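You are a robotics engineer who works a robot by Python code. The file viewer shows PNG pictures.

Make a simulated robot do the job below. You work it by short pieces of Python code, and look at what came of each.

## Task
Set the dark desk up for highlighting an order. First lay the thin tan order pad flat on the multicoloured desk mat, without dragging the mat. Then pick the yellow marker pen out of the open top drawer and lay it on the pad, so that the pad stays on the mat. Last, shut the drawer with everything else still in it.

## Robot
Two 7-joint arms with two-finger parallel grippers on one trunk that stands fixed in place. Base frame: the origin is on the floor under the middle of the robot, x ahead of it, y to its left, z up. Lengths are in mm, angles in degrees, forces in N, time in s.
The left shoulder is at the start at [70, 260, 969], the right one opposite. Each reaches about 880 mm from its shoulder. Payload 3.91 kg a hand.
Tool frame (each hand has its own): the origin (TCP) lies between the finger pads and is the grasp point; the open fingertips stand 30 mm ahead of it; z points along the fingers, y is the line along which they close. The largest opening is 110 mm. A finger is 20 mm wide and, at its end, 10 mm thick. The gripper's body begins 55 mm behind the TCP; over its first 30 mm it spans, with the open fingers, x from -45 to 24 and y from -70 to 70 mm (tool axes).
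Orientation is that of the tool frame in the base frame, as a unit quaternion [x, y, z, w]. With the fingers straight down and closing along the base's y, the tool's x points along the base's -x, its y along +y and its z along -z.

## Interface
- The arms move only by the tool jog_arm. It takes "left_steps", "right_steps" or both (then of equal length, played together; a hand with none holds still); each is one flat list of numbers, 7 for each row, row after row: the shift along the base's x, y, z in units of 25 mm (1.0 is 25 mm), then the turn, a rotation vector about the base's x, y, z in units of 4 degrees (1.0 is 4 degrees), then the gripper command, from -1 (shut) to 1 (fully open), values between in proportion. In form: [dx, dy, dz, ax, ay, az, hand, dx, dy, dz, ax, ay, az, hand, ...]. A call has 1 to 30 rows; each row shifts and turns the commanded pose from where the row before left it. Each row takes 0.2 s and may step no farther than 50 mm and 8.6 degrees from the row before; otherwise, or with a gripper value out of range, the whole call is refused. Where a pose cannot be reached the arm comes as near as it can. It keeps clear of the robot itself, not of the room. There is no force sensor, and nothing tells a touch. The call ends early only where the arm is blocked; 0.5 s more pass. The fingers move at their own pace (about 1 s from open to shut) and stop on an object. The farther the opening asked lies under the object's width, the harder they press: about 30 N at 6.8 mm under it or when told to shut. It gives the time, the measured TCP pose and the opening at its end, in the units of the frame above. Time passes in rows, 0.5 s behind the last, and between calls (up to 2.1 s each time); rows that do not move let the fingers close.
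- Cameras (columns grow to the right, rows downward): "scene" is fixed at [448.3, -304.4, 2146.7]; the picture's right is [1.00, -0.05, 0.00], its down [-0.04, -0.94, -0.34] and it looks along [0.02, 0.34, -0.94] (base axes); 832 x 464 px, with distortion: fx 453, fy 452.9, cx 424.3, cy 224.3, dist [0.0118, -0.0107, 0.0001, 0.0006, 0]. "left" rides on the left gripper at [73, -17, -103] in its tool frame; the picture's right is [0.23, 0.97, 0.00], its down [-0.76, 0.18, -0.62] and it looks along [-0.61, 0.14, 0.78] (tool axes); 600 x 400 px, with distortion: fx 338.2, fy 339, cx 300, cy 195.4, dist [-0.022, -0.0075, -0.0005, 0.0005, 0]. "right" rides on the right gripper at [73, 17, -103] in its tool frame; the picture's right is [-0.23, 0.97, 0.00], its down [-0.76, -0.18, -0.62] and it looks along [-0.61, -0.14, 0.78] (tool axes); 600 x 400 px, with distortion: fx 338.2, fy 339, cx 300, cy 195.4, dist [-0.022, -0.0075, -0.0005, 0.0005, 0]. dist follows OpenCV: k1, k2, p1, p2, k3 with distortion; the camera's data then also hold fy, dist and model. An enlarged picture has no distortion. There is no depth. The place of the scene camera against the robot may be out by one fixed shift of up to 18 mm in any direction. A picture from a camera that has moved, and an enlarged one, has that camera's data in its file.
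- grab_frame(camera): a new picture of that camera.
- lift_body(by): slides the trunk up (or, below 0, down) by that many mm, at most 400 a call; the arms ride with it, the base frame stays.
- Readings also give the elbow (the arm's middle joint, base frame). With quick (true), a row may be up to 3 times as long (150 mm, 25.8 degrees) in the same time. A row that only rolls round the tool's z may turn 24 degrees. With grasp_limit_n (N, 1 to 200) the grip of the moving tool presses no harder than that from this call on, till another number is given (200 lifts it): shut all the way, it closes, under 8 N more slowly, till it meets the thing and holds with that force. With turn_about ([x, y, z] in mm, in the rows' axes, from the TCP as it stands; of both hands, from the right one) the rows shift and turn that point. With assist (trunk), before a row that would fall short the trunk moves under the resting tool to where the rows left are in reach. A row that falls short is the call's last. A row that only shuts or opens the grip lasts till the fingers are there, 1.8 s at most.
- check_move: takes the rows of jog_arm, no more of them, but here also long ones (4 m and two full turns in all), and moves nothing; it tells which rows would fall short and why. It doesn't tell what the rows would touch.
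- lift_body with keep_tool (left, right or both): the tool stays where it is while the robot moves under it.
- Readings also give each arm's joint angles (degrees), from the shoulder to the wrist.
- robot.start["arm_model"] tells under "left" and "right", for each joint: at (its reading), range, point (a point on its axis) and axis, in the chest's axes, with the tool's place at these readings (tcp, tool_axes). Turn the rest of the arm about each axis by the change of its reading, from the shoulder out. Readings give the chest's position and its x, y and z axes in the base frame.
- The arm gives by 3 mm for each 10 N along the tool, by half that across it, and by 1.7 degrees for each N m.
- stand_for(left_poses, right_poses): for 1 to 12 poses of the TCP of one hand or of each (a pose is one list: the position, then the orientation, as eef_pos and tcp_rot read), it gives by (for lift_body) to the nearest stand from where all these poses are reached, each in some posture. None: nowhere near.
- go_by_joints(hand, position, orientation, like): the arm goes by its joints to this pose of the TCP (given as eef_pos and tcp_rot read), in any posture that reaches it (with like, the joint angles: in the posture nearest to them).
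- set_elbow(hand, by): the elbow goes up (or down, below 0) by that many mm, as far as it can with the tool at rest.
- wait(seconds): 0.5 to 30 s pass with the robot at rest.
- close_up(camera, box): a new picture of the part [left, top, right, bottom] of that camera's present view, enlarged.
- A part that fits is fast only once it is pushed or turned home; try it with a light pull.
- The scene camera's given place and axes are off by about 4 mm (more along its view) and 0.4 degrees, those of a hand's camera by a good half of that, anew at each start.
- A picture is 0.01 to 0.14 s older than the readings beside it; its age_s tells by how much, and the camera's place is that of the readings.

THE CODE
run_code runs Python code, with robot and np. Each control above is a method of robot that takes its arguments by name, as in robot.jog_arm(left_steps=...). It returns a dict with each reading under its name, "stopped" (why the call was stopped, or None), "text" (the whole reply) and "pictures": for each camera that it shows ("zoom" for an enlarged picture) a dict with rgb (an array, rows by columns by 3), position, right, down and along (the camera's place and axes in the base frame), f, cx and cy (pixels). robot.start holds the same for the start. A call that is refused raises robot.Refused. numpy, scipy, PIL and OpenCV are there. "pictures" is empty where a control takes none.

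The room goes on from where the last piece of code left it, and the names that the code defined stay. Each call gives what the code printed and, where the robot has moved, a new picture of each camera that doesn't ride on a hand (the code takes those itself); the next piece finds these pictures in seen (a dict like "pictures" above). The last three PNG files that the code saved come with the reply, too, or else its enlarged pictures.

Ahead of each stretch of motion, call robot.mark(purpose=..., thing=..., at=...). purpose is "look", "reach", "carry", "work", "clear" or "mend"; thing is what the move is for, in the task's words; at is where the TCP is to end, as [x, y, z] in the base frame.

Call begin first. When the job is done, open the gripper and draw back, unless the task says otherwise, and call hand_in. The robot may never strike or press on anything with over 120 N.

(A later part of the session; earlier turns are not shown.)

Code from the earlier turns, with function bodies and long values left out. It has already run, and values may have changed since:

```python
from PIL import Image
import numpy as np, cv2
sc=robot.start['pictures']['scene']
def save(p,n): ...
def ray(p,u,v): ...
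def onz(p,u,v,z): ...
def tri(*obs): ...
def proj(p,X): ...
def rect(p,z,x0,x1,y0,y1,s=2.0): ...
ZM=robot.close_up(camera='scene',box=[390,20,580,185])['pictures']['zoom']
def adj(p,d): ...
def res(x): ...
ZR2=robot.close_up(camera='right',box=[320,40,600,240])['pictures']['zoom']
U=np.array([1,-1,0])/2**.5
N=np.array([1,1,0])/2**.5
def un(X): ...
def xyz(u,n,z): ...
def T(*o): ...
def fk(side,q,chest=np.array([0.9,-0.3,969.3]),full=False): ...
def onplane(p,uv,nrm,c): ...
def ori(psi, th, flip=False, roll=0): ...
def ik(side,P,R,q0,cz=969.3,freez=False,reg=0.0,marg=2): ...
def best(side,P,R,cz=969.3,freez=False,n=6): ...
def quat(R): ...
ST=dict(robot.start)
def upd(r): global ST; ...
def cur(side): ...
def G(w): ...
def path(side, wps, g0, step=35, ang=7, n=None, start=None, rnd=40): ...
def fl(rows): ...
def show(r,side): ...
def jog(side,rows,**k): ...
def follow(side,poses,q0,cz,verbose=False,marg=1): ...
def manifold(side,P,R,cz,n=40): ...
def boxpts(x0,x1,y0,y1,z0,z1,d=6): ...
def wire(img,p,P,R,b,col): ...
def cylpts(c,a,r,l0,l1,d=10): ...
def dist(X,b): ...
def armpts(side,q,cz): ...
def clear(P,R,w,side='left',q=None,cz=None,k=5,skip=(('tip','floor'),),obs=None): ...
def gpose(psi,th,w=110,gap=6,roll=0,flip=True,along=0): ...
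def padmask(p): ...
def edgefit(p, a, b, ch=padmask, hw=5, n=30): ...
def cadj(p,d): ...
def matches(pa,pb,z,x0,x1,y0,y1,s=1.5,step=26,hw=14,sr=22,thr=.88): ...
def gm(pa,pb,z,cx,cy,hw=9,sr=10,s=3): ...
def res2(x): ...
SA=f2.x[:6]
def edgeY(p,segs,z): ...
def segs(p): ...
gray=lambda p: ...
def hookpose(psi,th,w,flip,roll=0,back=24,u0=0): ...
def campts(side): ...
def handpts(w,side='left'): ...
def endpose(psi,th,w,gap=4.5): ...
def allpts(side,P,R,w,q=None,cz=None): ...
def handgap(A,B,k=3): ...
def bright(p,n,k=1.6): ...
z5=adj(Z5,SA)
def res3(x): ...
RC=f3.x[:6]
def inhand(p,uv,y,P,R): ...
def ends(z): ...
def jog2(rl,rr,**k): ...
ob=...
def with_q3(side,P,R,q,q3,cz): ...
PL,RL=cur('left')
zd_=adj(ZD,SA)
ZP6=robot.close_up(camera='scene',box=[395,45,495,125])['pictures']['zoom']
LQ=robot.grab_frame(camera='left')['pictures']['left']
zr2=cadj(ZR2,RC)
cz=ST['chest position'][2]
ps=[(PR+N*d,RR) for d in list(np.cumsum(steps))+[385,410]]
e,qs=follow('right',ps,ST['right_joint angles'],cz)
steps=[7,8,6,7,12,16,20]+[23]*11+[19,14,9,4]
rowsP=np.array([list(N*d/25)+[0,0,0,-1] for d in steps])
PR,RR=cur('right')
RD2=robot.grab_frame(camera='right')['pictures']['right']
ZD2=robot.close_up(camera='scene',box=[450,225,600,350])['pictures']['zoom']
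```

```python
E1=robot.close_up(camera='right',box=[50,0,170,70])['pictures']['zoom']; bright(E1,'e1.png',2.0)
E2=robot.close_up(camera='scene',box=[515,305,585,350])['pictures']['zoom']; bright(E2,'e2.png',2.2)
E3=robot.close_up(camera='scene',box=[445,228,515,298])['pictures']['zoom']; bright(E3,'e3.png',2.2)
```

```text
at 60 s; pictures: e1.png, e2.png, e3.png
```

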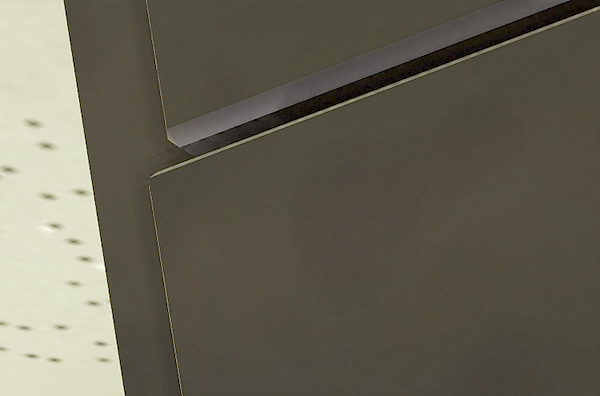

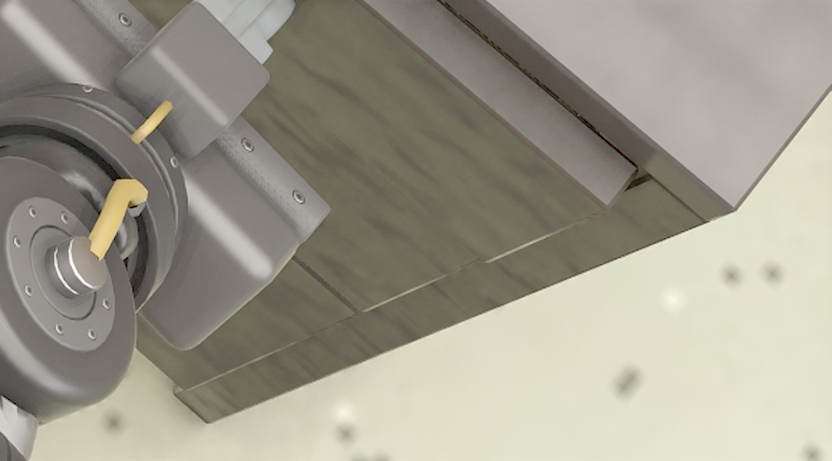

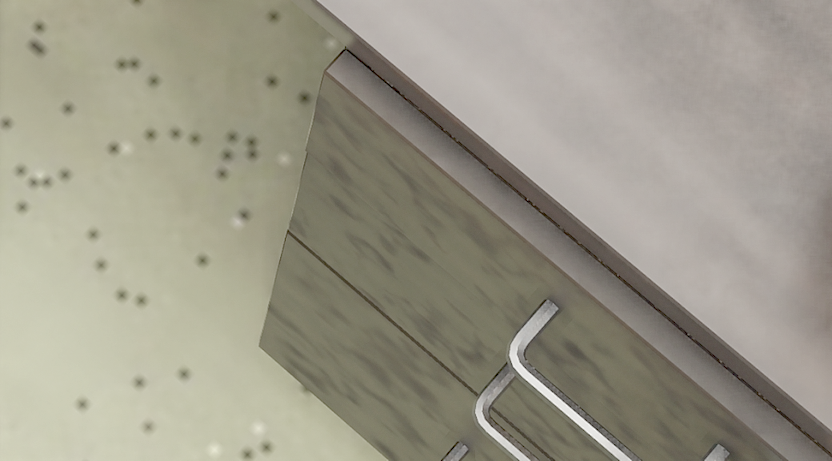

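```python
e1=cadj(E1,RC); e2=adj(E2,SA)
c1=onplane(e1,(149,180),N,513.2); print('top panel corner',un(c1))
for uv in[(168,139),(149,180),(191,157)]: print(uv,un(onplane(e1,uv,U,c1@U)))
print('scene',un(onz(e2,608,207,717)),un(onz(e2,638,169,717)),un(onplane(e2,(360,313),U,720)),un(onplane(e2,(480,263),U,720)),un(onplane(e2,(175,392),U,720)))
```

```text
top panel corner [717.9 513.2 583. ]
(168, 139) [717.9 516.9 576.3]
(149, 180) [717.9 513.2 583. ]
(191, 157) [717.9 519.9 576.9]
scene [719.2 514.1 717. ] [719.2 529.4 717. ] [720.  518.3 389.4] [720.  516.  562.9] [720.  521.1  41.5]
at 60 s; pictures: none, as the robot has not moved
```

```python
r=jog('right',[list(N*d/25)+[0,0,0,-1] for d in(3,3,1.5)]); PR,RR=cur('right'); tipn=un(PR+RR@[-10,0,30]); print('tip',tipn)
E4=robot.close_up(camera='right',box=[50,0,170,70])['pictures']['zoom']; bright(E4,'e1.png',2.0)
E5=robot.close_up(camera='scene',box=[515,305,585,350])['pictures']['zoom']; bright(E5,'e2.png',2.2)
```

```text
stopped None | P [772.  -81.4 692.9] z [0.583, 0.488, -0.649] y [-0.64, 0.769, 0.004] w 0.0 q [75.1, 17.6, -65.4, 61.0, -48.5, -15.8, 74.6] el [432.3, -349.9, 832.2] chest [-0.6, -0.0, 915.9]
tip [606.1 517.5 681. ]
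at 61 s; pictures: scene, e1.png, e2.png
```

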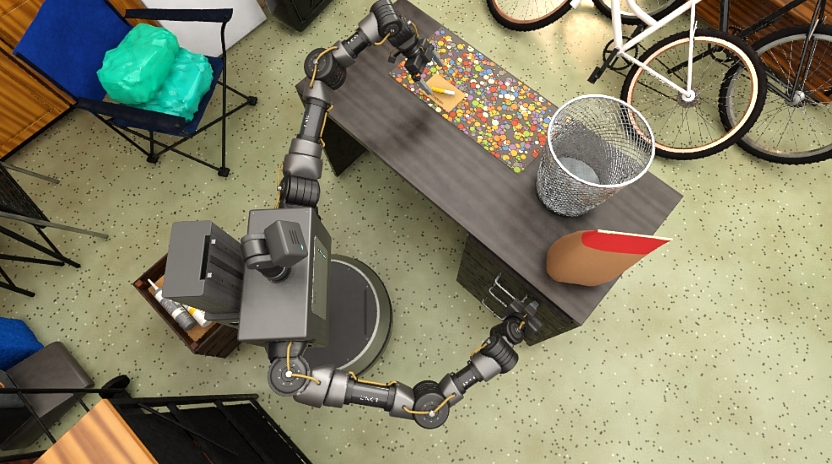

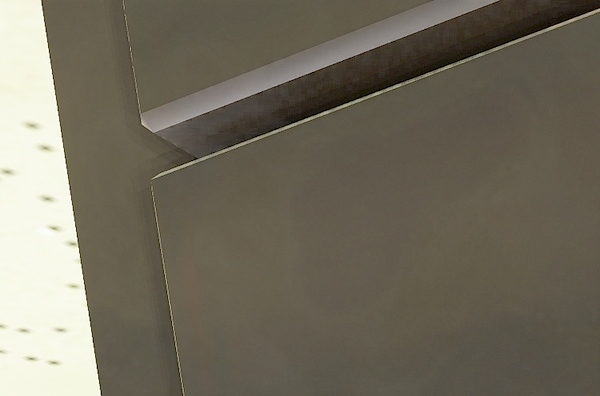

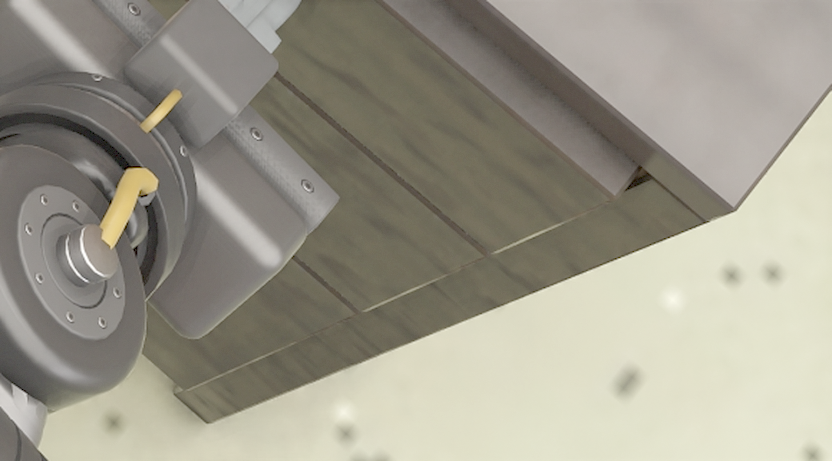

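```python
Pe=PR+xyz(0,-130,75)
rows=path('right',[(PR+xyz(0,-55,28),RR,-1),(Pe,RR,1)],-1,step=26,rnd=15)
ck=robot.check_move(right_steps=fl(rows))['text']; print(ck)
robot.mark(purpose='clear',thing='top drawer',at=[float(v) for v in Pe])
r=jog('right',np.r_[rows,[[0,0,0,0,0,0,1]]])
SF=robot.grab_frame(camera='scene')['pictures']['scene']
ZF1=robot.close_up(camera='scene',box=[280,0,700,234])['pictures']['zoom']
ZF2=robot.close_up(camera='scene',box=[450,225,600,350])['pictures']['zoom']; bright(ZF2,'zd.png',1.7)
ZF3=robot.close_up(camera='scene',box=[395,45,495,125])['pictures']['zoom']; save(ZF3,'zp4.png')
df=np.abs(SF['rgb'].astype(int)-sc['rgb'].astype(int)).max(2); Image.fromarray(np.clip(df*3,0,255).astype('u1')).save('df.png')
ZMf=robot.close_up(camera='scene',box=[390,20,580,185])['pictures']['zoom']
mm=matches(adj(ZM,SA),adj(ZMf,SA),753,600,950,380,900); d_=np.array([onz(adj(ZM,SA),*a_,753)-onz(adj(ZMf,SA),*b_,753) for a_,b_ in mm]); print(len(mm),'mat shift',np.median(d_,0),np.abs(d_).max(0))
```

```text
every row is in reach
stopped None | P [ 683.4 -169.4  770.4] z [0.584, 0.492, -0.645] y [-0.641, 0.768, 0.006] w 109.3 q [76.3, 36.8, -58.8, 92.8, -62.4, -17.8, 92.3] el [381.6, -463.5, 854.7] chest [0.7, -0.2, 914.7]
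292 mat shift [0. 0. 0.] [0.1 0.1 0. ]
at 63 s; pictures: scene, zd.png, zp4.png, df.png
```

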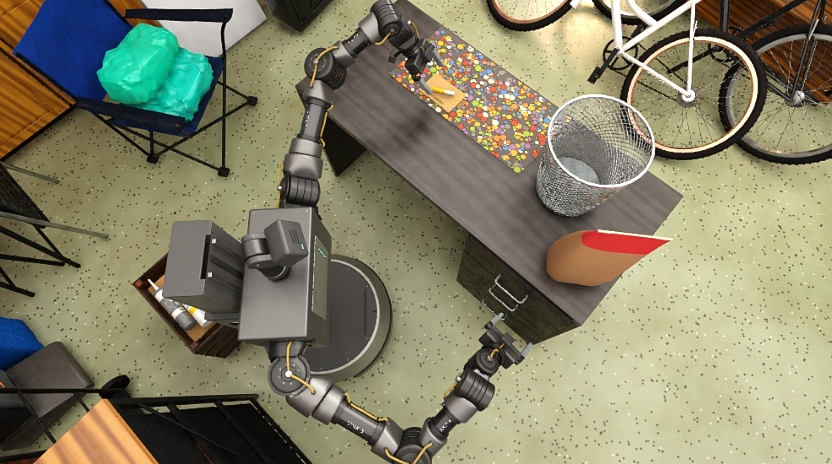

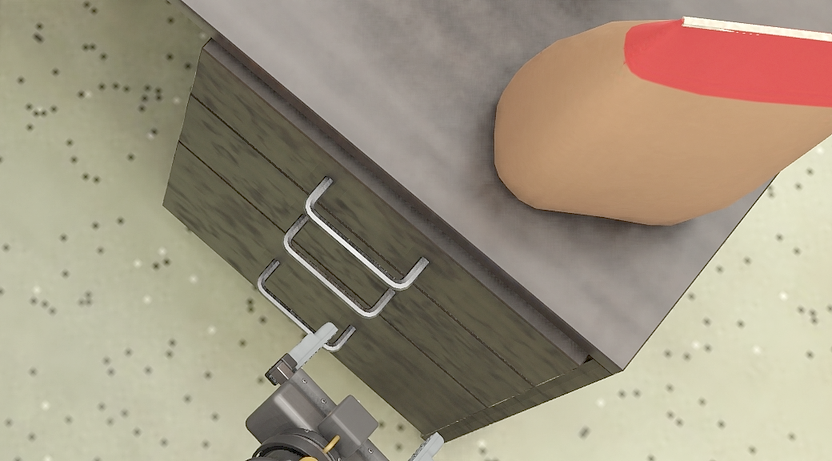

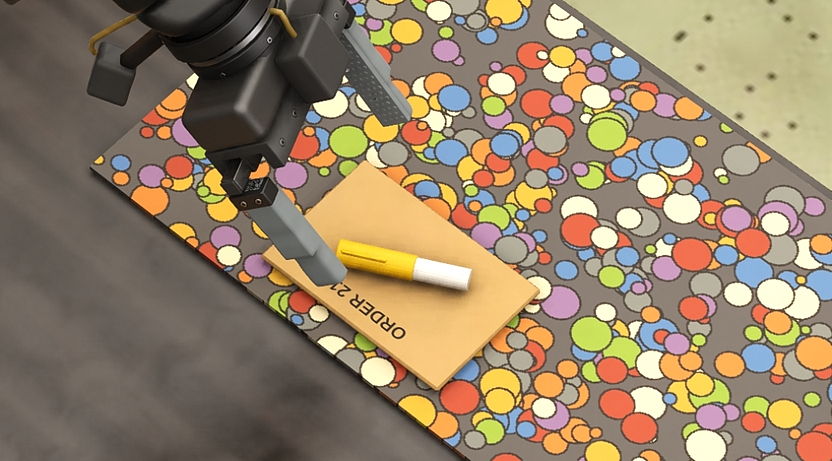

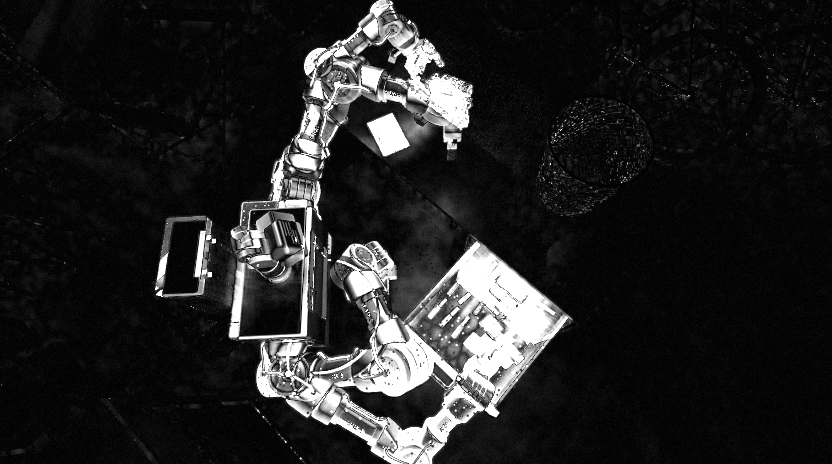

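Request:
hand_in()

```text
Handed in.
```

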